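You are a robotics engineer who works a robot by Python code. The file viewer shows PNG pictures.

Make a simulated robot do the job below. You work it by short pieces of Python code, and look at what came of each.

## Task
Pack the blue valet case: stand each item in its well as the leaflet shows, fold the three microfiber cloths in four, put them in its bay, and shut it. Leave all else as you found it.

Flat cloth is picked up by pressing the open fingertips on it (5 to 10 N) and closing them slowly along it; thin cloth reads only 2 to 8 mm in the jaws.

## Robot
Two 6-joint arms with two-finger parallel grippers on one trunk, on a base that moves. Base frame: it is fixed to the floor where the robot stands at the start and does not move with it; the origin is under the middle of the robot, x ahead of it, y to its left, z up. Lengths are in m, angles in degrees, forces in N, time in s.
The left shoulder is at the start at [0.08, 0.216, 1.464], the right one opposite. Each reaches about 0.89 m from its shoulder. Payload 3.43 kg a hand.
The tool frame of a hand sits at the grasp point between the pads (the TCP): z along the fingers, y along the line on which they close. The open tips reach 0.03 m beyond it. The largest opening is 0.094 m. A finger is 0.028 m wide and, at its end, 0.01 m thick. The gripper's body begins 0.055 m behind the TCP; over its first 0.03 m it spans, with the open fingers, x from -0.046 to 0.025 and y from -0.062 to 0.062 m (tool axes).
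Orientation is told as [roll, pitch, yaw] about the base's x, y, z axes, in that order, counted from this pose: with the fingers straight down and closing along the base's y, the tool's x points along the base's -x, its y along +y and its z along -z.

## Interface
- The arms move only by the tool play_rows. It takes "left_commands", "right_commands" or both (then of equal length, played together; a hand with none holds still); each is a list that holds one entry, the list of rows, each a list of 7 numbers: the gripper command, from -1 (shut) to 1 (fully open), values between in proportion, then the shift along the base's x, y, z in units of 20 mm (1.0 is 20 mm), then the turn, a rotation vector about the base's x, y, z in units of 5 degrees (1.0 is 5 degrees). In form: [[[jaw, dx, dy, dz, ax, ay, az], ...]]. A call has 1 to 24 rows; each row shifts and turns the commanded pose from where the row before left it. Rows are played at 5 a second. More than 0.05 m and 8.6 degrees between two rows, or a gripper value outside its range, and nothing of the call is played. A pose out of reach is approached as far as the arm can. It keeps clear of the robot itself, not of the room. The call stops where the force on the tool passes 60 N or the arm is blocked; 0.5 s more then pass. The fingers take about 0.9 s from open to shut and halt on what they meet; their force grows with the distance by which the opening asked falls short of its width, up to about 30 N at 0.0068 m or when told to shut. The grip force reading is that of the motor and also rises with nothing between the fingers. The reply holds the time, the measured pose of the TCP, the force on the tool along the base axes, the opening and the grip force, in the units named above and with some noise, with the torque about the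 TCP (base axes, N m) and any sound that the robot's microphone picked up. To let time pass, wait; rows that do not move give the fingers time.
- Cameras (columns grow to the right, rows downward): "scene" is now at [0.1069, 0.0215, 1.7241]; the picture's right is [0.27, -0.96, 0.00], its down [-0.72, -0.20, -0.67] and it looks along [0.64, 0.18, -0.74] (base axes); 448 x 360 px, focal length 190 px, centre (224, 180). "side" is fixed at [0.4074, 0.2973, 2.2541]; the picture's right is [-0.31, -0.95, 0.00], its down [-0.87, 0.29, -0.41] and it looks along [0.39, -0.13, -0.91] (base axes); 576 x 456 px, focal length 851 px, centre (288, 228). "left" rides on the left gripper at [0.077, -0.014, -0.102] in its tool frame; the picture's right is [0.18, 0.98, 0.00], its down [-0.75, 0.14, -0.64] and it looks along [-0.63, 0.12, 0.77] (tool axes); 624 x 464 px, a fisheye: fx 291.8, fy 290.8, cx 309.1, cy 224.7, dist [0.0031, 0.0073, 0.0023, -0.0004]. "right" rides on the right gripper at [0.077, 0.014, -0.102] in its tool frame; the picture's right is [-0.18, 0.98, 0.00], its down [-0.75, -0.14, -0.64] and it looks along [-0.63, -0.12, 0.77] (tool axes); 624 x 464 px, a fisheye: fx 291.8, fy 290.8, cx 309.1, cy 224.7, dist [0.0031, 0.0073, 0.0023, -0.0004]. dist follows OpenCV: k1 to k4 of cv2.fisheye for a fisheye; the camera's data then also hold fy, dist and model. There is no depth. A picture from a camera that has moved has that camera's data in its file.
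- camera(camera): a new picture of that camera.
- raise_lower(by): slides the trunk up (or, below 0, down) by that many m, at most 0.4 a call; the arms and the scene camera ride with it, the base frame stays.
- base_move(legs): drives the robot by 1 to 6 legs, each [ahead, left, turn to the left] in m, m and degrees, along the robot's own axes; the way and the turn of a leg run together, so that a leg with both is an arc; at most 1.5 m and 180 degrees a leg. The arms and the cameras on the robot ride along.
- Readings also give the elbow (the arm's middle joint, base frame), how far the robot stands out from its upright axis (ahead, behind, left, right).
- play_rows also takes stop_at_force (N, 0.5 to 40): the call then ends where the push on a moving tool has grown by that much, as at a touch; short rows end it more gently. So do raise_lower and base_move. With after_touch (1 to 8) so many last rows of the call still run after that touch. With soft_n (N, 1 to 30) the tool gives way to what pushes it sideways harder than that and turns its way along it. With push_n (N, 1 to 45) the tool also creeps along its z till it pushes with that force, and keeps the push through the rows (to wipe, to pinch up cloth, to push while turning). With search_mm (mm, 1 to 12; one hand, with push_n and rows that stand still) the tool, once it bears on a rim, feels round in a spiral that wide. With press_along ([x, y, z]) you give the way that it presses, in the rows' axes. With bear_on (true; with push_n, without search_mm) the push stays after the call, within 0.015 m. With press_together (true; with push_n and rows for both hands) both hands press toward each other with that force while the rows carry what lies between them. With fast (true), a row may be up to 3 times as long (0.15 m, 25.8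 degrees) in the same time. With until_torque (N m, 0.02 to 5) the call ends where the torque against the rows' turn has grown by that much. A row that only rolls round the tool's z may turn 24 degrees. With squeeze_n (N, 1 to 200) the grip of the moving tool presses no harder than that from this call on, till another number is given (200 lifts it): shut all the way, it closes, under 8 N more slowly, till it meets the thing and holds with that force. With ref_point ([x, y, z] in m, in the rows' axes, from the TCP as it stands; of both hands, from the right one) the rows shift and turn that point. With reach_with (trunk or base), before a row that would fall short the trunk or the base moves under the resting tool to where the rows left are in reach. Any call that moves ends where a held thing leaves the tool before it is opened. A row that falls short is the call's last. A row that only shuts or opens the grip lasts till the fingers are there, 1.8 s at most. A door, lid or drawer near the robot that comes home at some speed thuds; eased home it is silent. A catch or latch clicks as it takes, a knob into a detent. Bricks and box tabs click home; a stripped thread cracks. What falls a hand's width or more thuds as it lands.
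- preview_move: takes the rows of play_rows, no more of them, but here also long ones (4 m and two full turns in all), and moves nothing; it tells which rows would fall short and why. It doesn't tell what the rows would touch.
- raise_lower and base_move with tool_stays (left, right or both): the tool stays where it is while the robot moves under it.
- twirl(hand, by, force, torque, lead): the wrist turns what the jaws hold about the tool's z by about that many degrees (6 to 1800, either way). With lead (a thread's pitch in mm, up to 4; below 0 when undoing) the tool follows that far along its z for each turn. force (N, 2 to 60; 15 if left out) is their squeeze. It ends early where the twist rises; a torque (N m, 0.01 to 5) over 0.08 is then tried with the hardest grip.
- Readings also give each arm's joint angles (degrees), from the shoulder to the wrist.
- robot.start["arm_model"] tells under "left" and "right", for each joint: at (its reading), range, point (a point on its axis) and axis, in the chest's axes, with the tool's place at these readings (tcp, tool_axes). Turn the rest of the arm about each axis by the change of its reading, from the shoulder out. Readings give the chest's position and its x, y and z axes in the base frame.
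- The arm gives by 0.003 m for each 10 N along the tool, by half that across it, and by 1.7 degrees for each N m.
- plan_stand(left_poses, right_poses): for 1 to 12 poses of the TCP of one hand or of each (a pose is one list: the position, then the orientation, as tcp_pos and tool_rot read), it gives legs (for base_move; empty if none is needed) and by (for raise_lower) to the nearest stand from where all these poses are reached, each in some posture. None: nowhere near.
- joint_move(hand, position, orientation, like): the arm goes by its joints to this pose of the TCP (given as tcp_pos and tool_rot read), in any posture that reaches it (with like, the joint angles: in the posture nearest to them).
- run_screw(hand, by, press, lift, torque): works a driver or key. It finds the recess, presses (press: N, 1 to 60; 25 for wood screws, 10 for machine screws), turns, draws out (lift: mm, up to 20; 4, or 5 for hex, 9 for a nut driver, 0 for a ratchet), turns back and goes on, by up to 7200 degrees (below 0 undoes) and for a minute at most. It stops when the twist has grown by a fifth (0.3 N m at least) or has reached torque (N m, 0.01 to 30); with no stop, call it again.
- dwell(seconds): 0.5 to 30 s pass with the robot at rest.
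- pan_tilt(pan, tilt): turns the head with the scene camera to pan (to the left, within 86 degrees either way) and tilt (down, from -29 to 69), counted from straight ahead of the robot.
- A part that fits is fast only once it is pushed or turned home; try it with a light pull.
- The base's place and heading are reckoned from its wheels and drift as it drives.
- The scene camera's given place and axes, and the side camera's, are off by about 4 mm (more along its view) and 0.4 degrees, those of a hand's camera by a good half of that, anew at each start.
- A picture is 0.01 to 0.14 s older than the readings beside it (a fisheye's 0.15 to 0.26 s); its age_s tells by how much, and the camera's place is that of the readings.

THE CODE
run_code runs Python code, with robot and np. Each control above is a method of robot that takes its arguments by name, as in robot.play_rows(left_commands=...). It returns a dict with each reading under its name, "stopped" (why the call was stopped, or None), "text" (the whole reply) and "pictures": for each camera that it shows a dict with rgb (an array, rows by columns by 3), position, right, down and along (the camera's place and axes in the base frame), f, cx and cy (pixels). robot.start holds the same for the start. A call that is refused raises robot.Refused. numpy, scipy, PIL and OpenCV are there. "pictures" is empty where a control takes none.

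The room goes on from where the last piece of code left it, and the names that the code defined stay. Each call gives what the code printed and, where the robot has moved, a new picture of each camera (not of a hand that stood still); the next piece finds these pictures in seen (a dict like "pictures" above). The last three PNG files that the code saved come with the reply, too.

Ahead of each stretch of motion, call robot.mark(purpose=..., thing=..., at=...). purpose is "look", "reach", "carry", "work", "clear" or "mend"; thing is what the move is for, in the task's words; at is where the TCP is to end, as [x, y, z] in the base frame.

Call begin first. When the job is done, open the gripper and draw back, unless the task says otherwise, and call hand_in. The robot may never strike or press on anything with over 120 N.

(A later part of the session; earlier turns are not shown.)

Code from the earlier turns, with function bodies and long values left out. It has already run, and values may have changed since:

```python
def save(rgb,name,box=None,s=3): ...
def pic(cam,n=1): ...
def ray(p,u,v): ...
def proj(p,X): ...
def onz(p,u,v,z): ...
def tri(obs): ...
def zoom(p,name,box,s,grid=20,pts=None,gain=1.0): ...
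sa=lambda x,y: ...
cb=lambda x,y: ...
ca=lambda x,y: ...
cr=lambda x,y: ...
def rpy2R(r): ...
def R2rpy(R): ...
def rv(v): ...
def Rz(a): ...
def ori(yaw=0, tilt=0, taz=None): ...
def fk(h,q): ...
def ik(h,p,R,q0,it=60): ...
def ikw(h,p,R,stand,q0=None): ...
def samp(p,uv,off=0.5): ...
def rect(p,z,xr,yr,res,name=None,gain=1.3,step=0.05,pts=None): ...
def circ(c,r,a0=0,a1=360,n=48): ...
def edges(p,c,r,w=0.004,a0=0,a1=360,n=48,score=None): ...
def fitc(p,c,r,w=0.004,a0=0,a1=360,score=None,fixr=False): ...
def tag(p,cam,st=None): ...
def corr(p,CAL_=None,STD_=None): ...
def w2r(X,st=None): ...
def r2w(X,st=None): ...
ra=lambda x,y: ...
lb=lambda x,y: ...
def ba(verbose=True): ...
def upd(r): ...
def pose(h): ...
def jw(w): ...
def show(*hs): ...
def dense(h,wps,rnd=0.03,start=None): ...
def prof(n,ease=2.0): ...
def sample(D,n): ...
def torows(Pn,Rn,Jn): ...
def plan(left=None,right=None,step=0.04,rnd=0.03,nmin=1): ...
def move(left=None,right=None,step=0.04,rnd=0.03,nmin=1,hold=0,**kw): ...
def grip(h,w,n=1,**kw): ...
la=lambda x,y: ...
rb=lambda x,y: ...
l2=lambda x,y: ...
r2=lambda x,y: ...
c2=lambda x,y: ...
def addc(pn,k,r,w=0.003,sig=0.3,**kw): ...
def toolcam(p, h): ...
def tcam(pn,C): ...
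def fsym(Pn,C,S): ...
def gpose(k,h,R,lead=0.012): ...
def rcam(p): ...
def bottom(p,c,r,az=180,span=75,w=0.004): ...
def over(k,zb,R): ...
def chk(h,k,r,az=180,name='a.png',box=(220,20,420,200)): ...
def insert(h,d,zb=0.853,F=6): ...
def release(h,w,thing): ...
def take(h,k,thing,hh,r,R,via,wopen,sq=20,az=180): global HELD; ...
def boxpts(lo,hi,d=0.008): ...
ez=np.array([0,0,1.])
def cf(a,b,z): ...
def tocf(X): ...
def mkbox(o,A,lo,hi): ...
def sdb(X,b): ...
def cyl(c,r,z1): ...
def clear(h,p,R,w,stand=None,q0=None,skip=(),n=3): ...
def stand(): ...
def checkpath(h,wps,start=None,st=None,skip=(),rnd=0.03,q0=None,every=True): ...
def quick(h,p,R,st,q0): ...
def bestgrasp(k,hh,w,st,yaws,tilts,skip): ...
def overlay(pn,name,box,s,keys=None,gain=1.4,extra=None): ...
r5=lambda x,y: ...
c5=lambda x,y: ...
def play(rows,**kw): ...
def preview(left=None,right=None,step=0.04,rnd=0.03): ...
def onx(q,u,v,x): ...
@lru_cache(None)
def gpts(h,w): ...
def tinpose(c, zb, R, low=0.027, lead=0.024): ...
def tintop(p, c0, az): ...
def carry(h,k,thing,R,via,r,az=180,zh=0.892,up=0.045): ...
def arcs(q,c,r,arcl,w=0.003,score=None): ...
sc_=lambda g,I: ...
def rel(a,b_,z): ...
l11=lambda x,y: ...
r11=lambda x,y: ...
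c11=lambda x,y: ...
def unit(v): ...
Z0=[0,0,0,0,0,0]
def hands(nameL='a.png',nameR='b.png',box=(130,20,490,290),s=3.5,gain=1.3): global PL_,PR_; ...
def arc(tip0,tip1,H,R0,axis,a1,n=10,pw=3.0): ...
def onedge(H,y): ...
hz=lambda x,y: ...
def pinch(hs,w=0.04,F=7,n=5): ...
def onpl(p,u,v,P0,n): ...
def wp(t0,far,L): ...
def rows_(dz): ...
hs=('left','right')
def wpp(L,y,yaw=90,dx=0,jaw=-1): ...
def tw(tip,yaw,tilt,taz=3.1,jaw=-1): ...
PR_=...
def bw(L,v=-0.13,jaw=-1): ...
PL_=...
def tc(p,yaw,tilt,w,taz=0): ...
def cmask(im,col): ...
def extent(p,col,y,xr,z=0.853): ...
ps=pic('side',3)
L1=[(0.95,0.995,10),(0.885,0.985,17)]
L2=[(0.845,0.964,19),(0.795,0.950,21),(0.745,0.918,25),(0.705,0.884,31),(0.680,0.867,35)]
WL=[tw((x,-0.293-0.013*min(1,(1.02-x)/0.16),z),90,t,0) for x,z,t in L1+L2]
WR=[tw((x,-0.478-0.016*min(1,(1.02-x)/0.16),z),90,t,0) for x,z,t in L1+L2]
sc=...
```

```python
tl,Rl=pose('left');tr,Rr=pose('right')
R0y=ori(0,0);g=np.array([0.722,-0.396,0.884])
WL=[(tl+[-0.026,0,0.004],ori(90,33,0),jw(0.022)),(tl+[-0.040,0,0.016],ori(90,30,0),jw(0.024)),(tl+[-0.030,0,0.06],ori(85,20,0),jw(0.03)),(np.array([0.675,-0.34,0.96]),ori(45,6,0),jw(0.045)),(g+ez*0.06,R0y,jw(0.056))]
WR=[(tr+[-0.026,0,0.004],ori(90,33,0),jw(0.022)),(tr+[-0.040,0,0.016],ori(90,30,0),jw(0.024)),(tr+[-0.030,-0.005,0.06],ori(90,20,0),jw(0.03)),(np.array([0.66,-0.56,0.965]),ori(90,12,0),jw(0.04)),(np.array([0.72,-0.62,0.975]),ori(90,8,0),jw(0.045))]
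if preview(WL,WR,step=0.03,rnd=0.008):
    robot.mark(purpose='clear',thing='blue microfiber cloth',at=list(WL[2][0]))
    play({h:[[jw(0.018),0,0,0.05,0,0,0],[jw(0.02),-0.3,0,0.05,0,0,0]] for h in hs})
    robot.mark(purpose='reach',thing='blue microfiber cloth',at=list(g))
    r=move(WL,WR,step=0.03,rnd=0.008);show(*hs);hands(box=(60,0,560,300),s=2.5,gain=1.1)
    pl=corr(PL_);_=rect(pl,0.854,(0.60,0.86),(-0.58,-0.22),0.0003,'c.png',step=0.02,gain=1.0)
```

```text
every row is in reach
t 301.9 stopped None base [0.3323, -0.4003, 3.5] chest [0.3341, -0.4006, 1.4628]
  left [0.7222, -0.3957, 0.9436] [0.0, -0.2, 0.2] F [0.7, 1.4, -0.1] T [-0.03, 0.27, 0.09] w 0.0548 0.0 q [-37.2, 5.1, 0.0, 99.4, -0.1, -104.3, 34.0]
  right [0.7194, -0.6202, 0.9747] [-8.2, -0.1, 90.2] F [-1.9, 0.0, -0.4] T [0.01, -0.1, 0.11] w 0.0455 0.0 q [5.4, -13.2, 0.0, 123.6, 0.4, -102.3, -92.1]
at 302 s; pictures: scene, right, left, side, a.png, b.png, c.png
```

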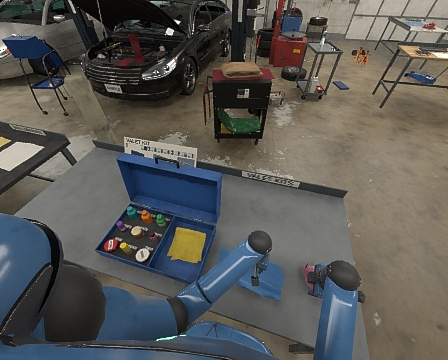

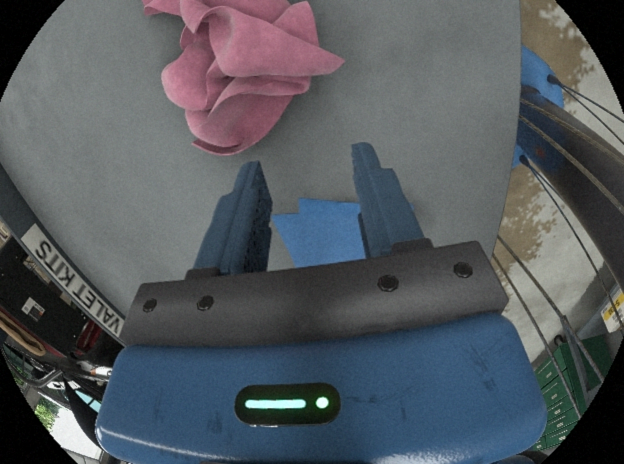

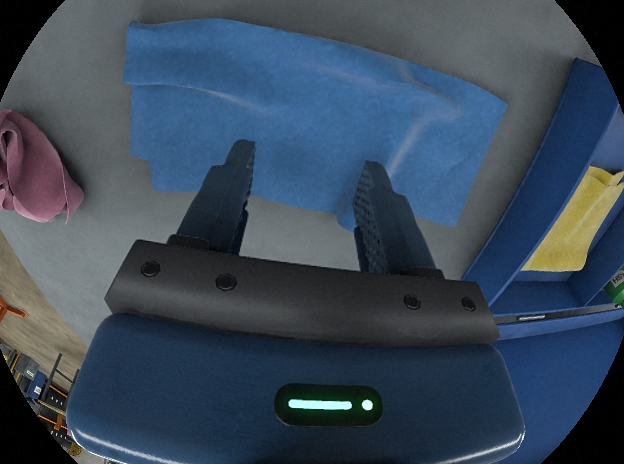

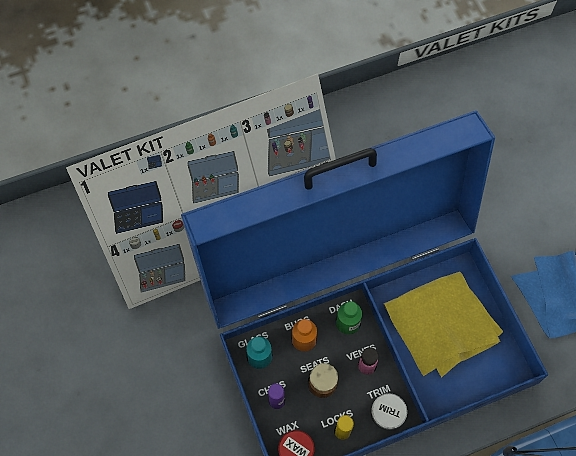

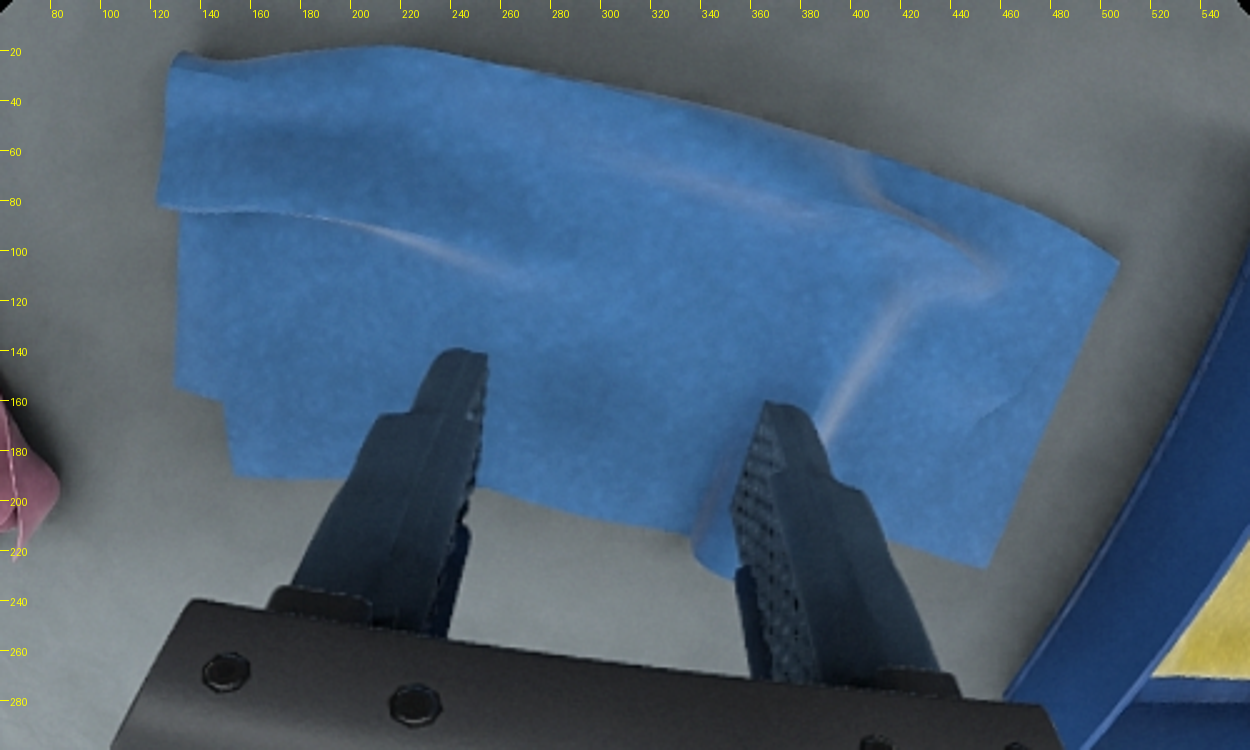

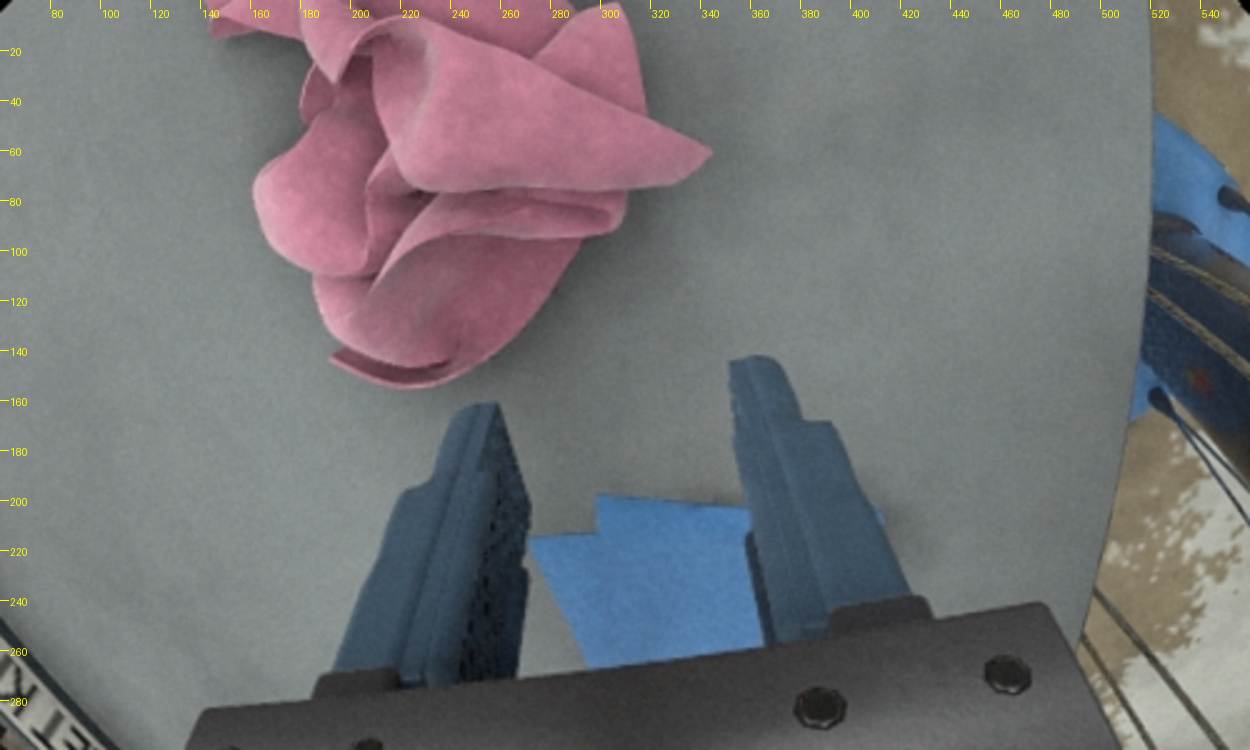

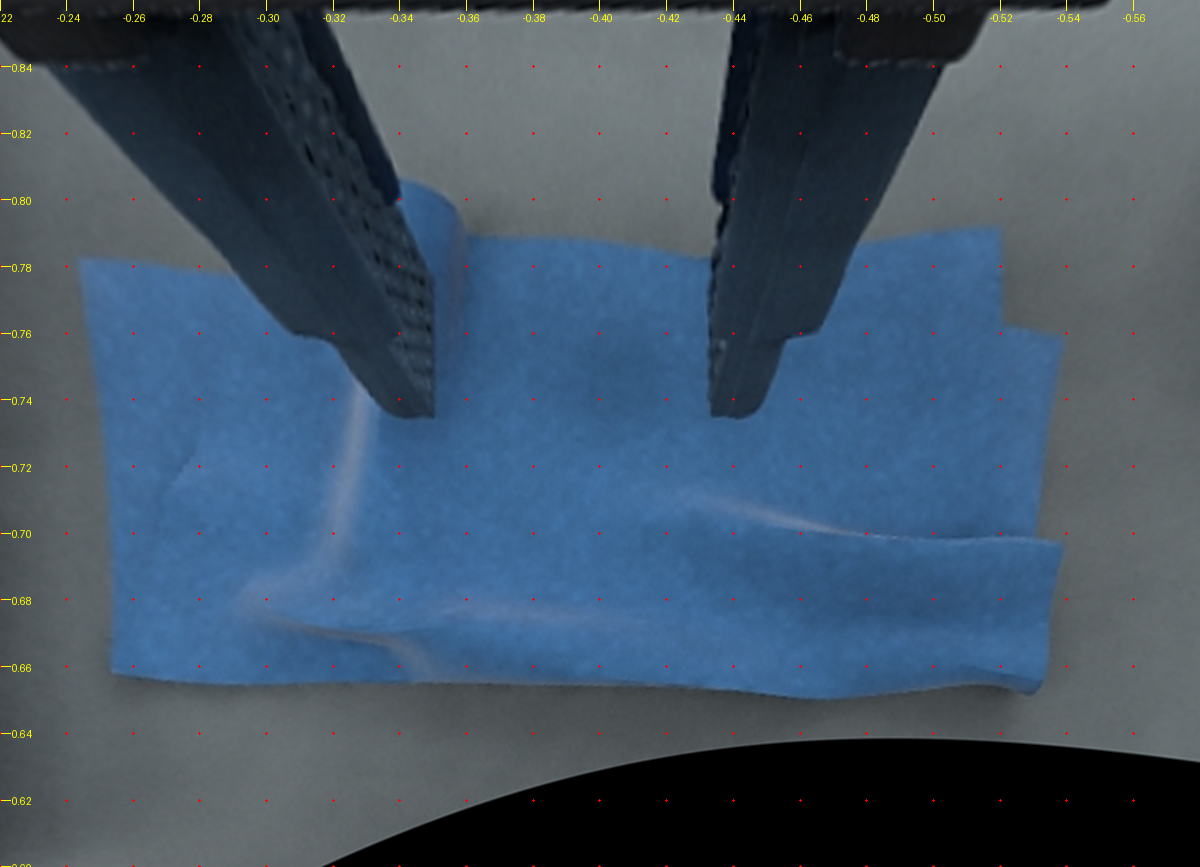

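```python
PK2=PR_
gL=np.array([0.718,-0.393,0.8845]);gR=np.array([0.742,-0.5425,0.883]);R0y=ori(-0.5,0)
pr=rcam(PL_);print(onz(pr,130,155,0.853),onz(pr,149,161,0.853),onz(pr,153,190,0.853),onz(pr,455,227,0.853))
WL=[(gL+ez*0.025,R0y,jw(0.056)),(gL,R0y,jw(0.056))];WR=[(gR+[-0.003,-0.012,0.035],ori(88,0),-1),(gR,ori(88,0),-1)]
if preview(WL,WR,step=0.025,rnd=0.015):
    robot.mark(purpose='mend',thing='blue microfiber cloth',at=list(gR+[0.028,0.007,0]))
    r=move(WL,WR,step=0.025,rnd=0.015);show(*hs);hands(box=(60,0,560,300),s=2.5,gain=1.1)
```

```text
[ 0.7608 -0.5377  0.853 ] [ 0.7647 -0.5195  0.853 ] [ 0.7938 -0.5195  0.853 ] [ 0.7839 -0.2406  0.853 ]
every row is in reach
t 303.8 stopped None base [0.3323, -0.4003, 3.5] chest [0.334, -0.4007, 1.4628]
  left [0.7179, -0.393, 0.8847] [0.0, -0.2, -0.4] F [1.5, -0.5, -0.4] T [0.1, 0.27, 0.12] w 0.0548 0.1 q [-37.3, 3.9, 0.0, 90.3, -0.1, -94.0, 33.5]
  right [0.7421, -0.5428, 0.8827] [0.2, 0.1, 87.8] F [-1.7, -0.9, 1.3] T [0.08, -0.27, 0.18] w 0.0 23.7 q [-8.9, -5.2, 0.0, 99.9, 0.0, -94.9, -75.5]
at 304 s; pictures: scene, right, left, side, a.png, b.png
```

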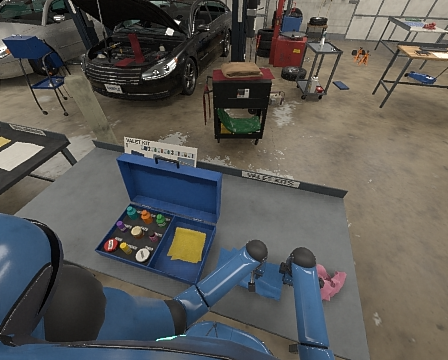

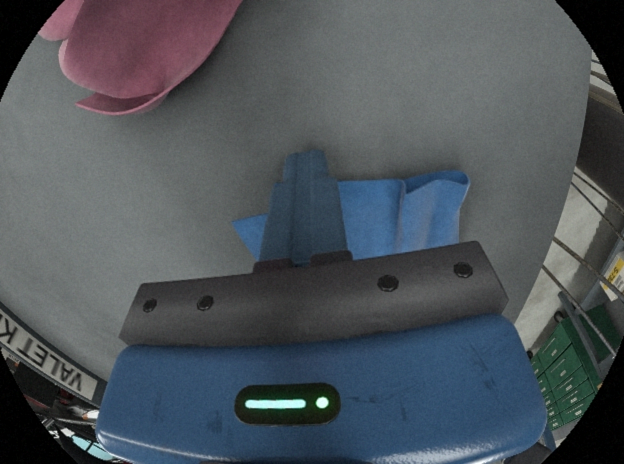

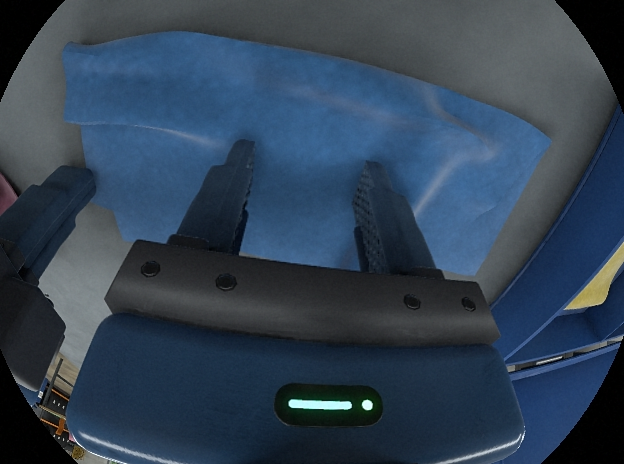

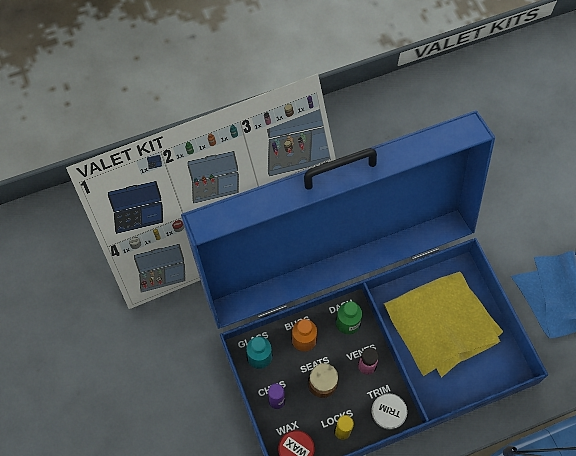

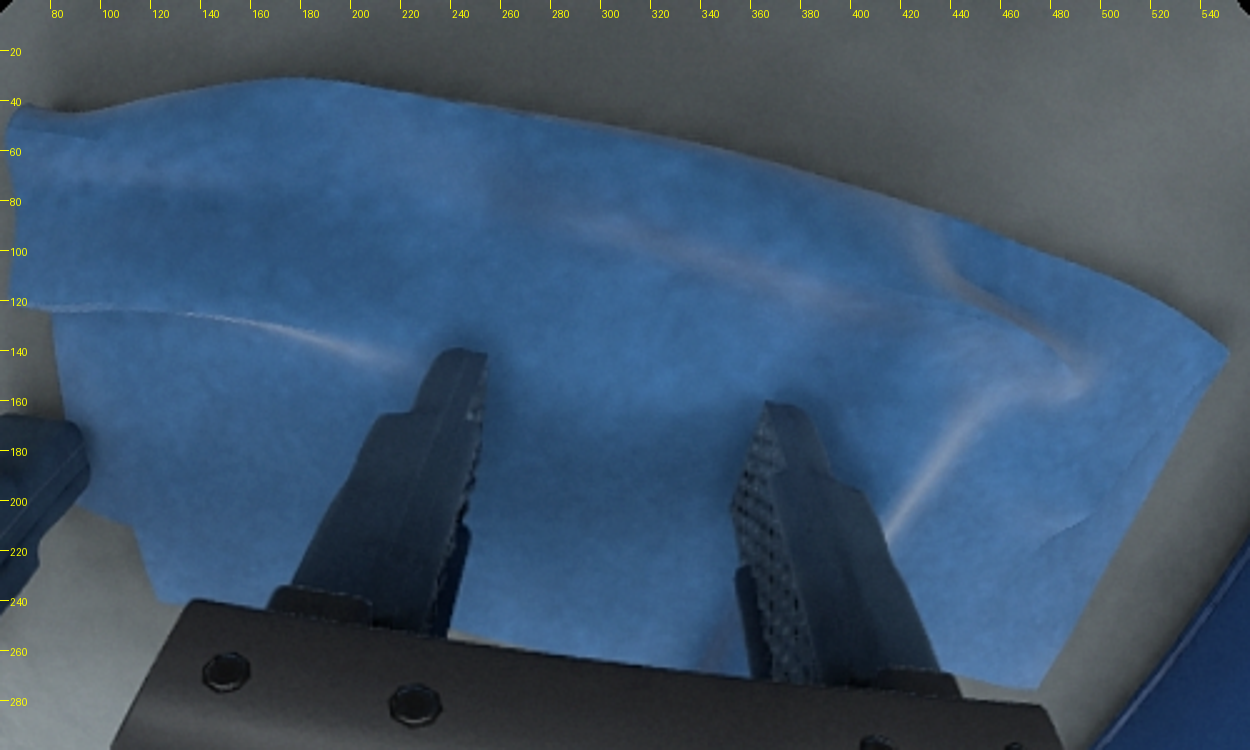

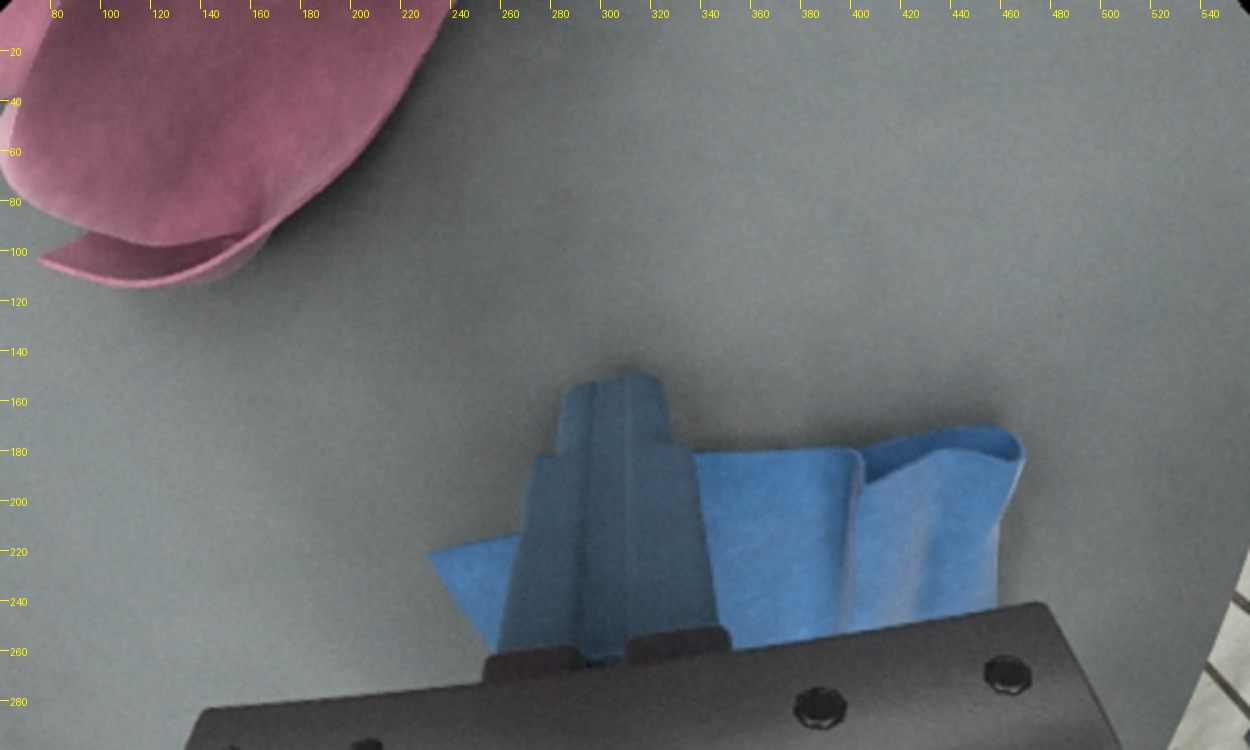

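```python
rowsR=[[-1,0,0.12,0,0,0,0]]+[[-1]+Z0]*2+[[-1,0.3,0.06,0,0,0,0]]*4
rowsL=[[jw(0.056)]+Z0]*len(rowsR)
r=play({'left':rowsL,'right':rowsR},push_n=5);show(*hs);hands(box=(0,0,560,300),s=2.2,gain=1.1)
```

```text
t 305.6 stopped None base [0.3323, -0.4003, 3.5] chest [0.3331, -0.4005, 1.4628]
  left [0.7184, -0.3933, 0.8815] [0.0, 0.0, -0.7] F [0.2, 0.5, 3.9] T [0.09, 0.26, 0.29] w 0.0548 0.3 q [-37.2, 4.2, 0.0, 89.3, 0.0, -93.5, 33.1]
  right [0.7649, -0.5349, 0.8817] [0.2, -0.1, 87.8] F [-2.6, -2.4, 5.3] T [0.16, -0.37, 0.03] w 0.0 23.3 q [-9.3, -1.3, 0.0, 95.6, 0.1, -94.5, -75.2]
at 306 s; pictures: scene, right, left, side, a.png, b.png
```

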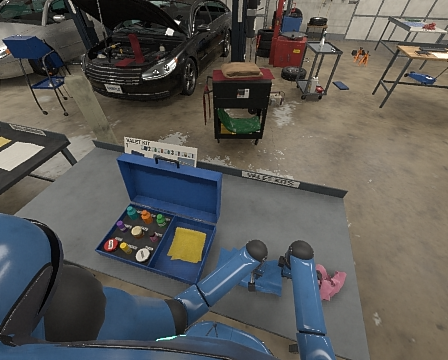

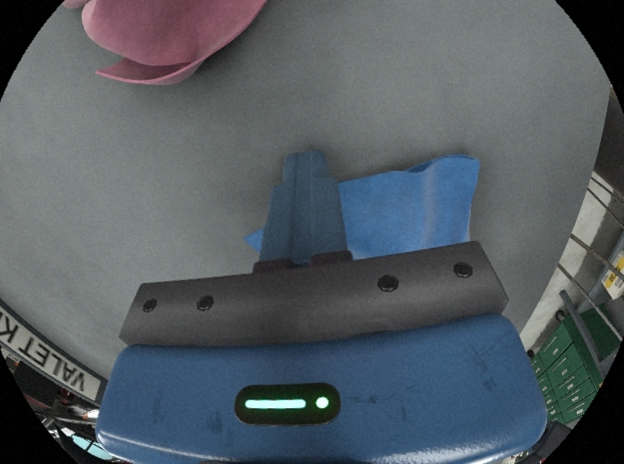

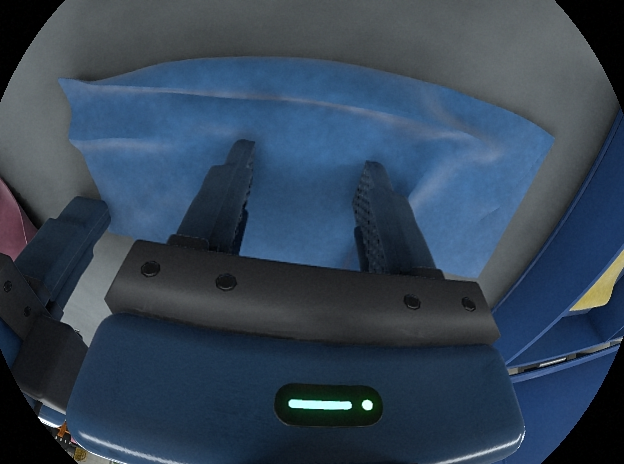

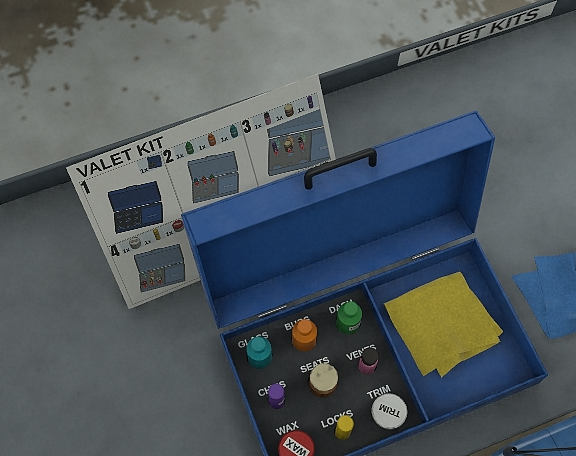

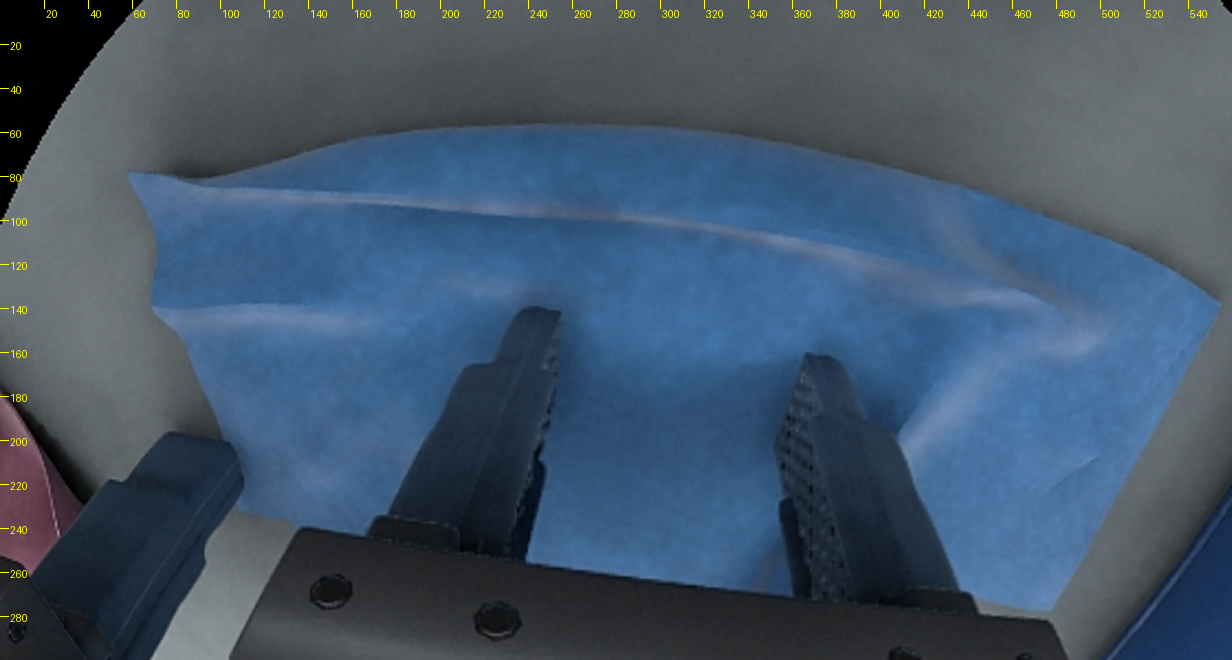

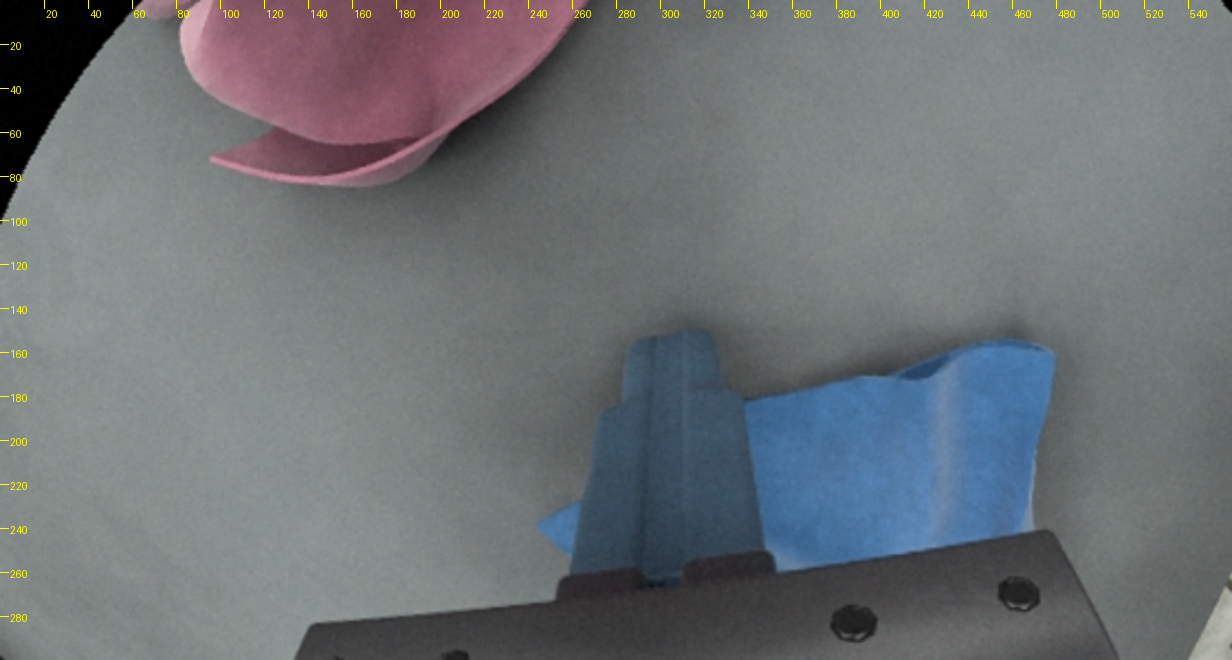

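```python
tr,Rr=pose('right')
WR=[(tr+[0,-0.005,0.04],Rr,jw(0.005)),tc((0.785,-0.60,0.975),88,5,0.03),tc((0.80,-0.69,0.99),88,5,0.045)]
if preview(None,WR):
    robot.mark(purpose='clear',thing='blue microfiber cloth',at=list(WR[-1][0]))
    r=move(None,WR,step=0.035,rnd=0.02)
    robot.mark(purpose='reach',thing='blue microfiber cloth',at=list(pose('left')[0]))
    r=play({'left':[[jw(0.056)]+Z0]*3},push_n=8);show('left')
    r=play({'left':[[jw(w)]+Z0 for w in (0.044,0.032,0.02,0.0)]});show(*hs)
    hands(box=(0,0,624,300),s=2,gain=1.1);pl=corr(PL_);PK3=PR_
    _=rect(pl,0.854,(0.60,0.86),(-0.58,-0.22),0.0003,'c.png',step=0.02,gain=1.2)
```

```text
every row is in reach
t 308.7 stopped None base [0.3323, -0.4003, 3.5] chest [0.3329, -0.4005, 1.4629]
  left [0.7185, -0.3934, 0.8813] [0.0, -0.1, -0.8] F [-0.6, 1.3, 9.2] T [0.11, 0.26, 0.28] w 0.0548 0.1 q [-37.2, 4.2, 0.0, 89.2, -0.1, -93.4, 33.1]
t 311.0 stopped None base [0.3323, -0.4003, 3.5] chest [0.3332, -0.4004, 1.4628]
  left [0.7188, -0.3934, 0.8813] [-0.1, -0.2, -0.6] F [0.9, 2.3, 10.4] T [0.12, 0.17, 0.12] w 0.0103 28.9 q [-37.2, 4.1, 0.0, 89.4, 0.0, -93.2, 33.2]
  right [0.8002, -0.6903, 0.9886] [-5.3, -0.3, 88.1] F [0.1, 0.1, -0.9] T [0.02, -0.02, 0.03] w 0.0462 0.0 q [16.0, 3.2, 0.0, 109.6, 1.3, -107.8, -100.2]
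at 311 s; pictures: scene, right, left, side, a.png, b.png, c.png
```

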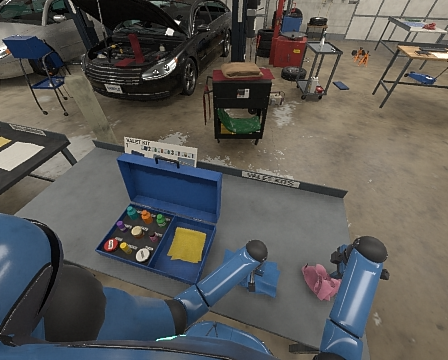

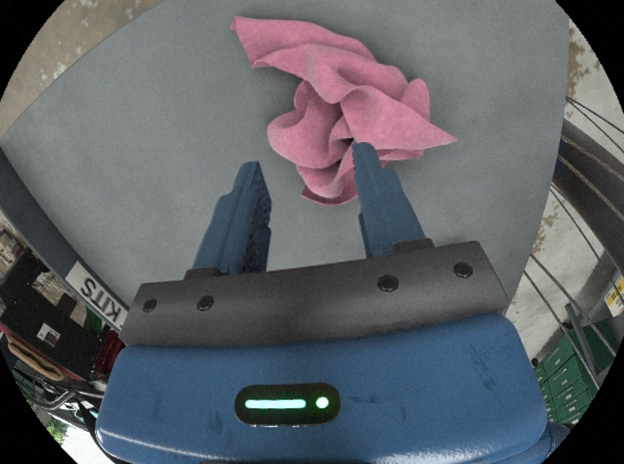

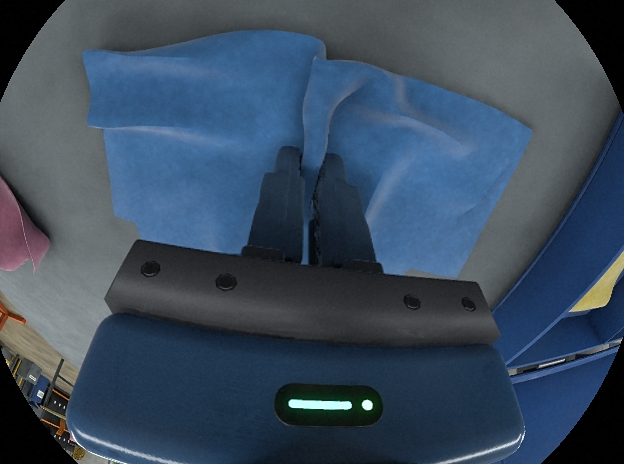

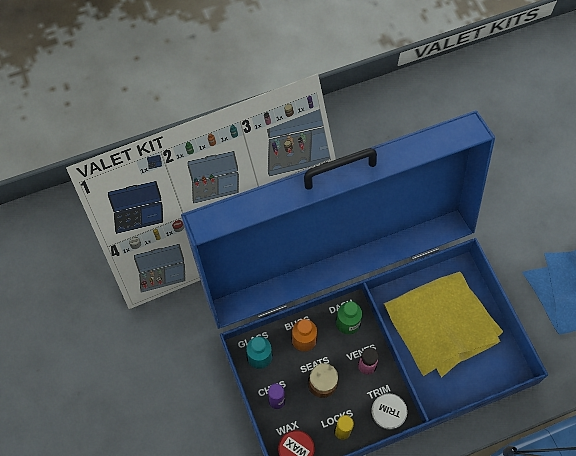

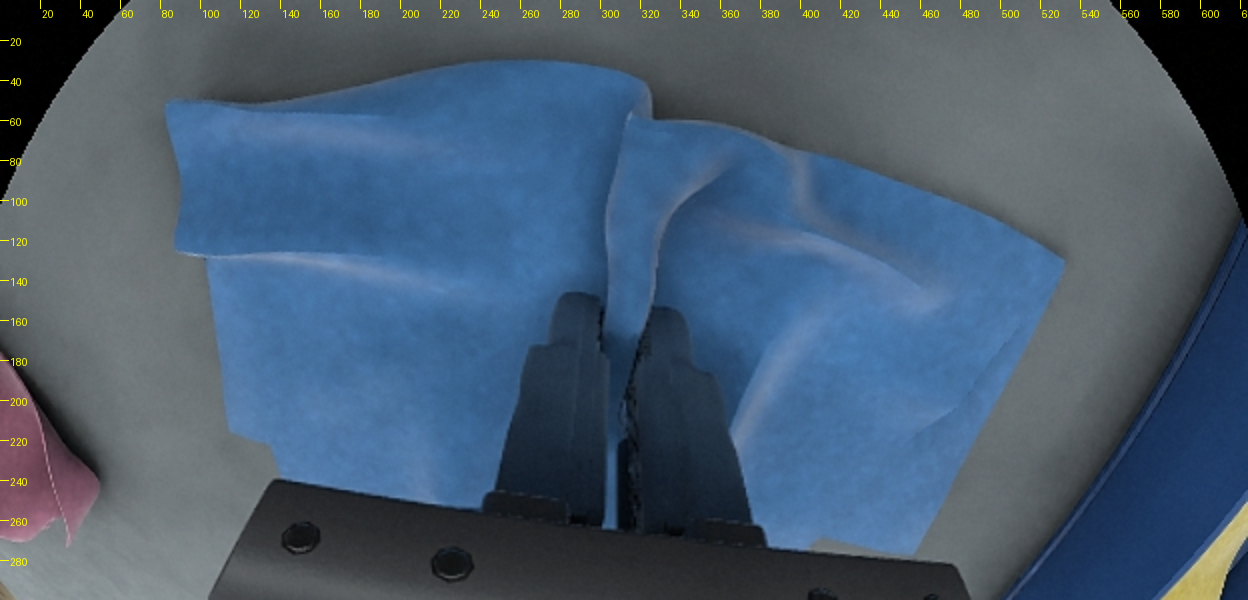

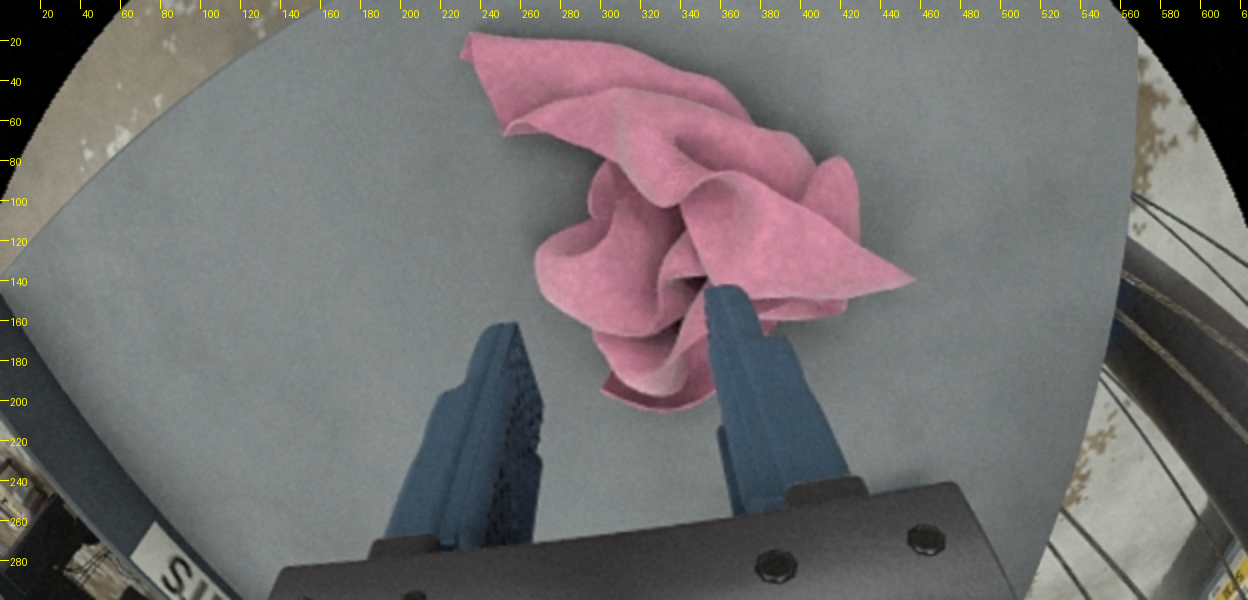

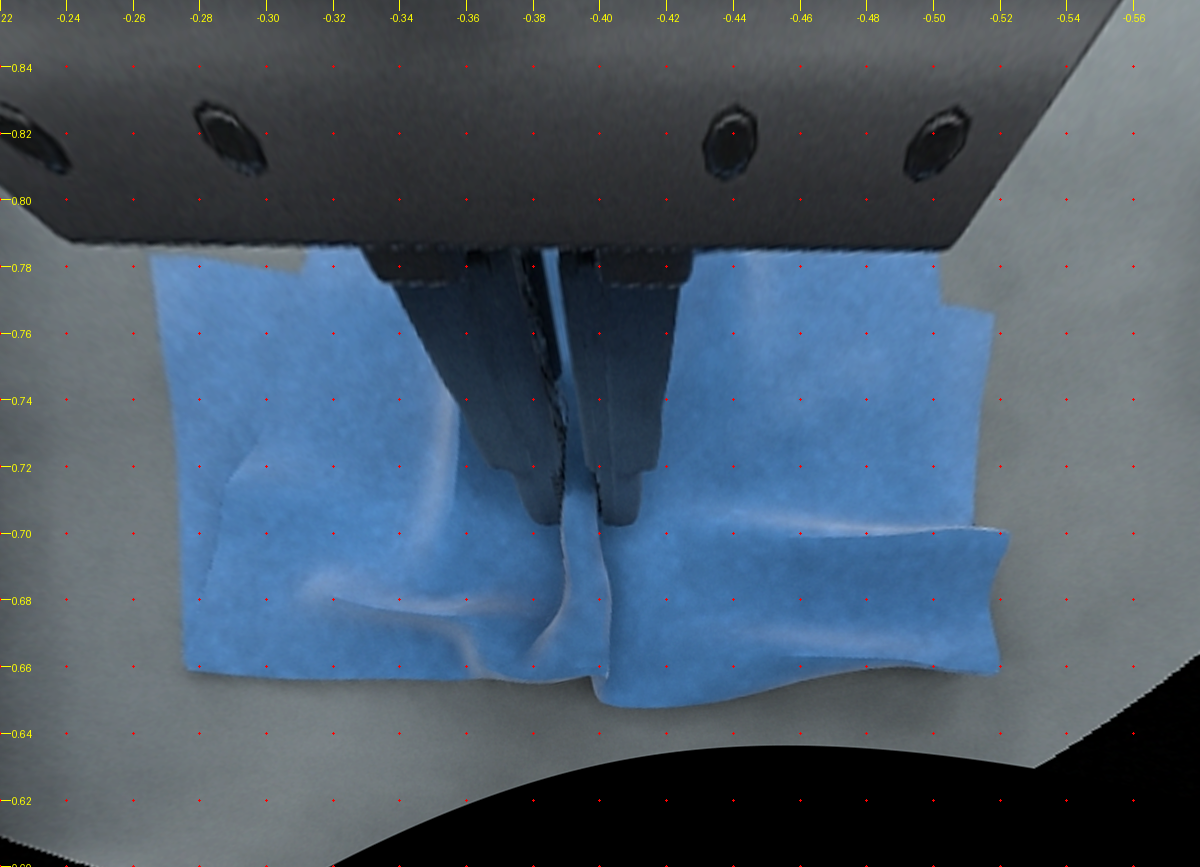

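```python
W1=[tw((0.718,-0.393,0.90),-0.5,0),tw((0.72,-0.393,0.96),0,5),tw((0.728,-0.38,1.015),25,15),tw((0.72,-0.31,1.045),60,23),tw(cf(-0.155,-0.22,1.047),88,25),tw(cf(-0.175,-0.135,1.035),93.1,24)]
checkpath('left',W1)
if preview(W1):
    robot.mark(purpose='carry',thing='blue microfiber cloth',at=list(W1[-1][0]))
    r=move(W1,step=0.025,rnd=0.025);show('left')
    PL_=tag(pic('left',1),'left');zoom(PL_,'a.png',(130,0,490,270),3,gain=1.1)
    ps=pic('side',1);zoom(ps,'b.png',(380,240,576,440),5,gain=1.2)
    sc=pic('scene',3);zoom(sc,'c.png',(130,200,260,320),8,gain=1.2)
```

```text
n 34 max ik err 0.0001 end q [ 19. -21.   0. 143.   8. -99.  74.] max|q6| 111.0 max dq 6.0
   ((-0.002, 'fing', 'table'), 0, array([ 0.719, -0.393,  0.881]), array([-37.,   4.,   0.,  89.,  -0., -93.,  33.]), np.float64(0.0))
   ((0.13, 'fing', 'wallR'), 30, array([ 0.679, -0.165,  1.071]), array([ -0., -20.,   0., 144.,  -0., -99.,  86.]), np.float64(0.0))
   ((0.138, 'fing', 'wallF'), 34, array([ 0.661, -0.103,  1.062]), array([ 19., -21.,   0., 143.,   8., -99.,  74.]), np.float64(0.0001))
every row is in reach
t 318.0 stopped None base [0.3323, -0.4003, 3.5] chest [0.3341, -0.4007, 1.4628]
  left [0.66, -0.1032, 1.059] [-24.1, -0.1, 92.7] F [-0.5, -1.4, 0.0] T [0.13, 0.11, 0.08] w 0.01 28.5 q [19.4, -21.9, 0.0, 143.2, 8.1, -98.4, 72.7]
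at 319 s; pictures: scene, left, side, a.png, b.png, c.png
```

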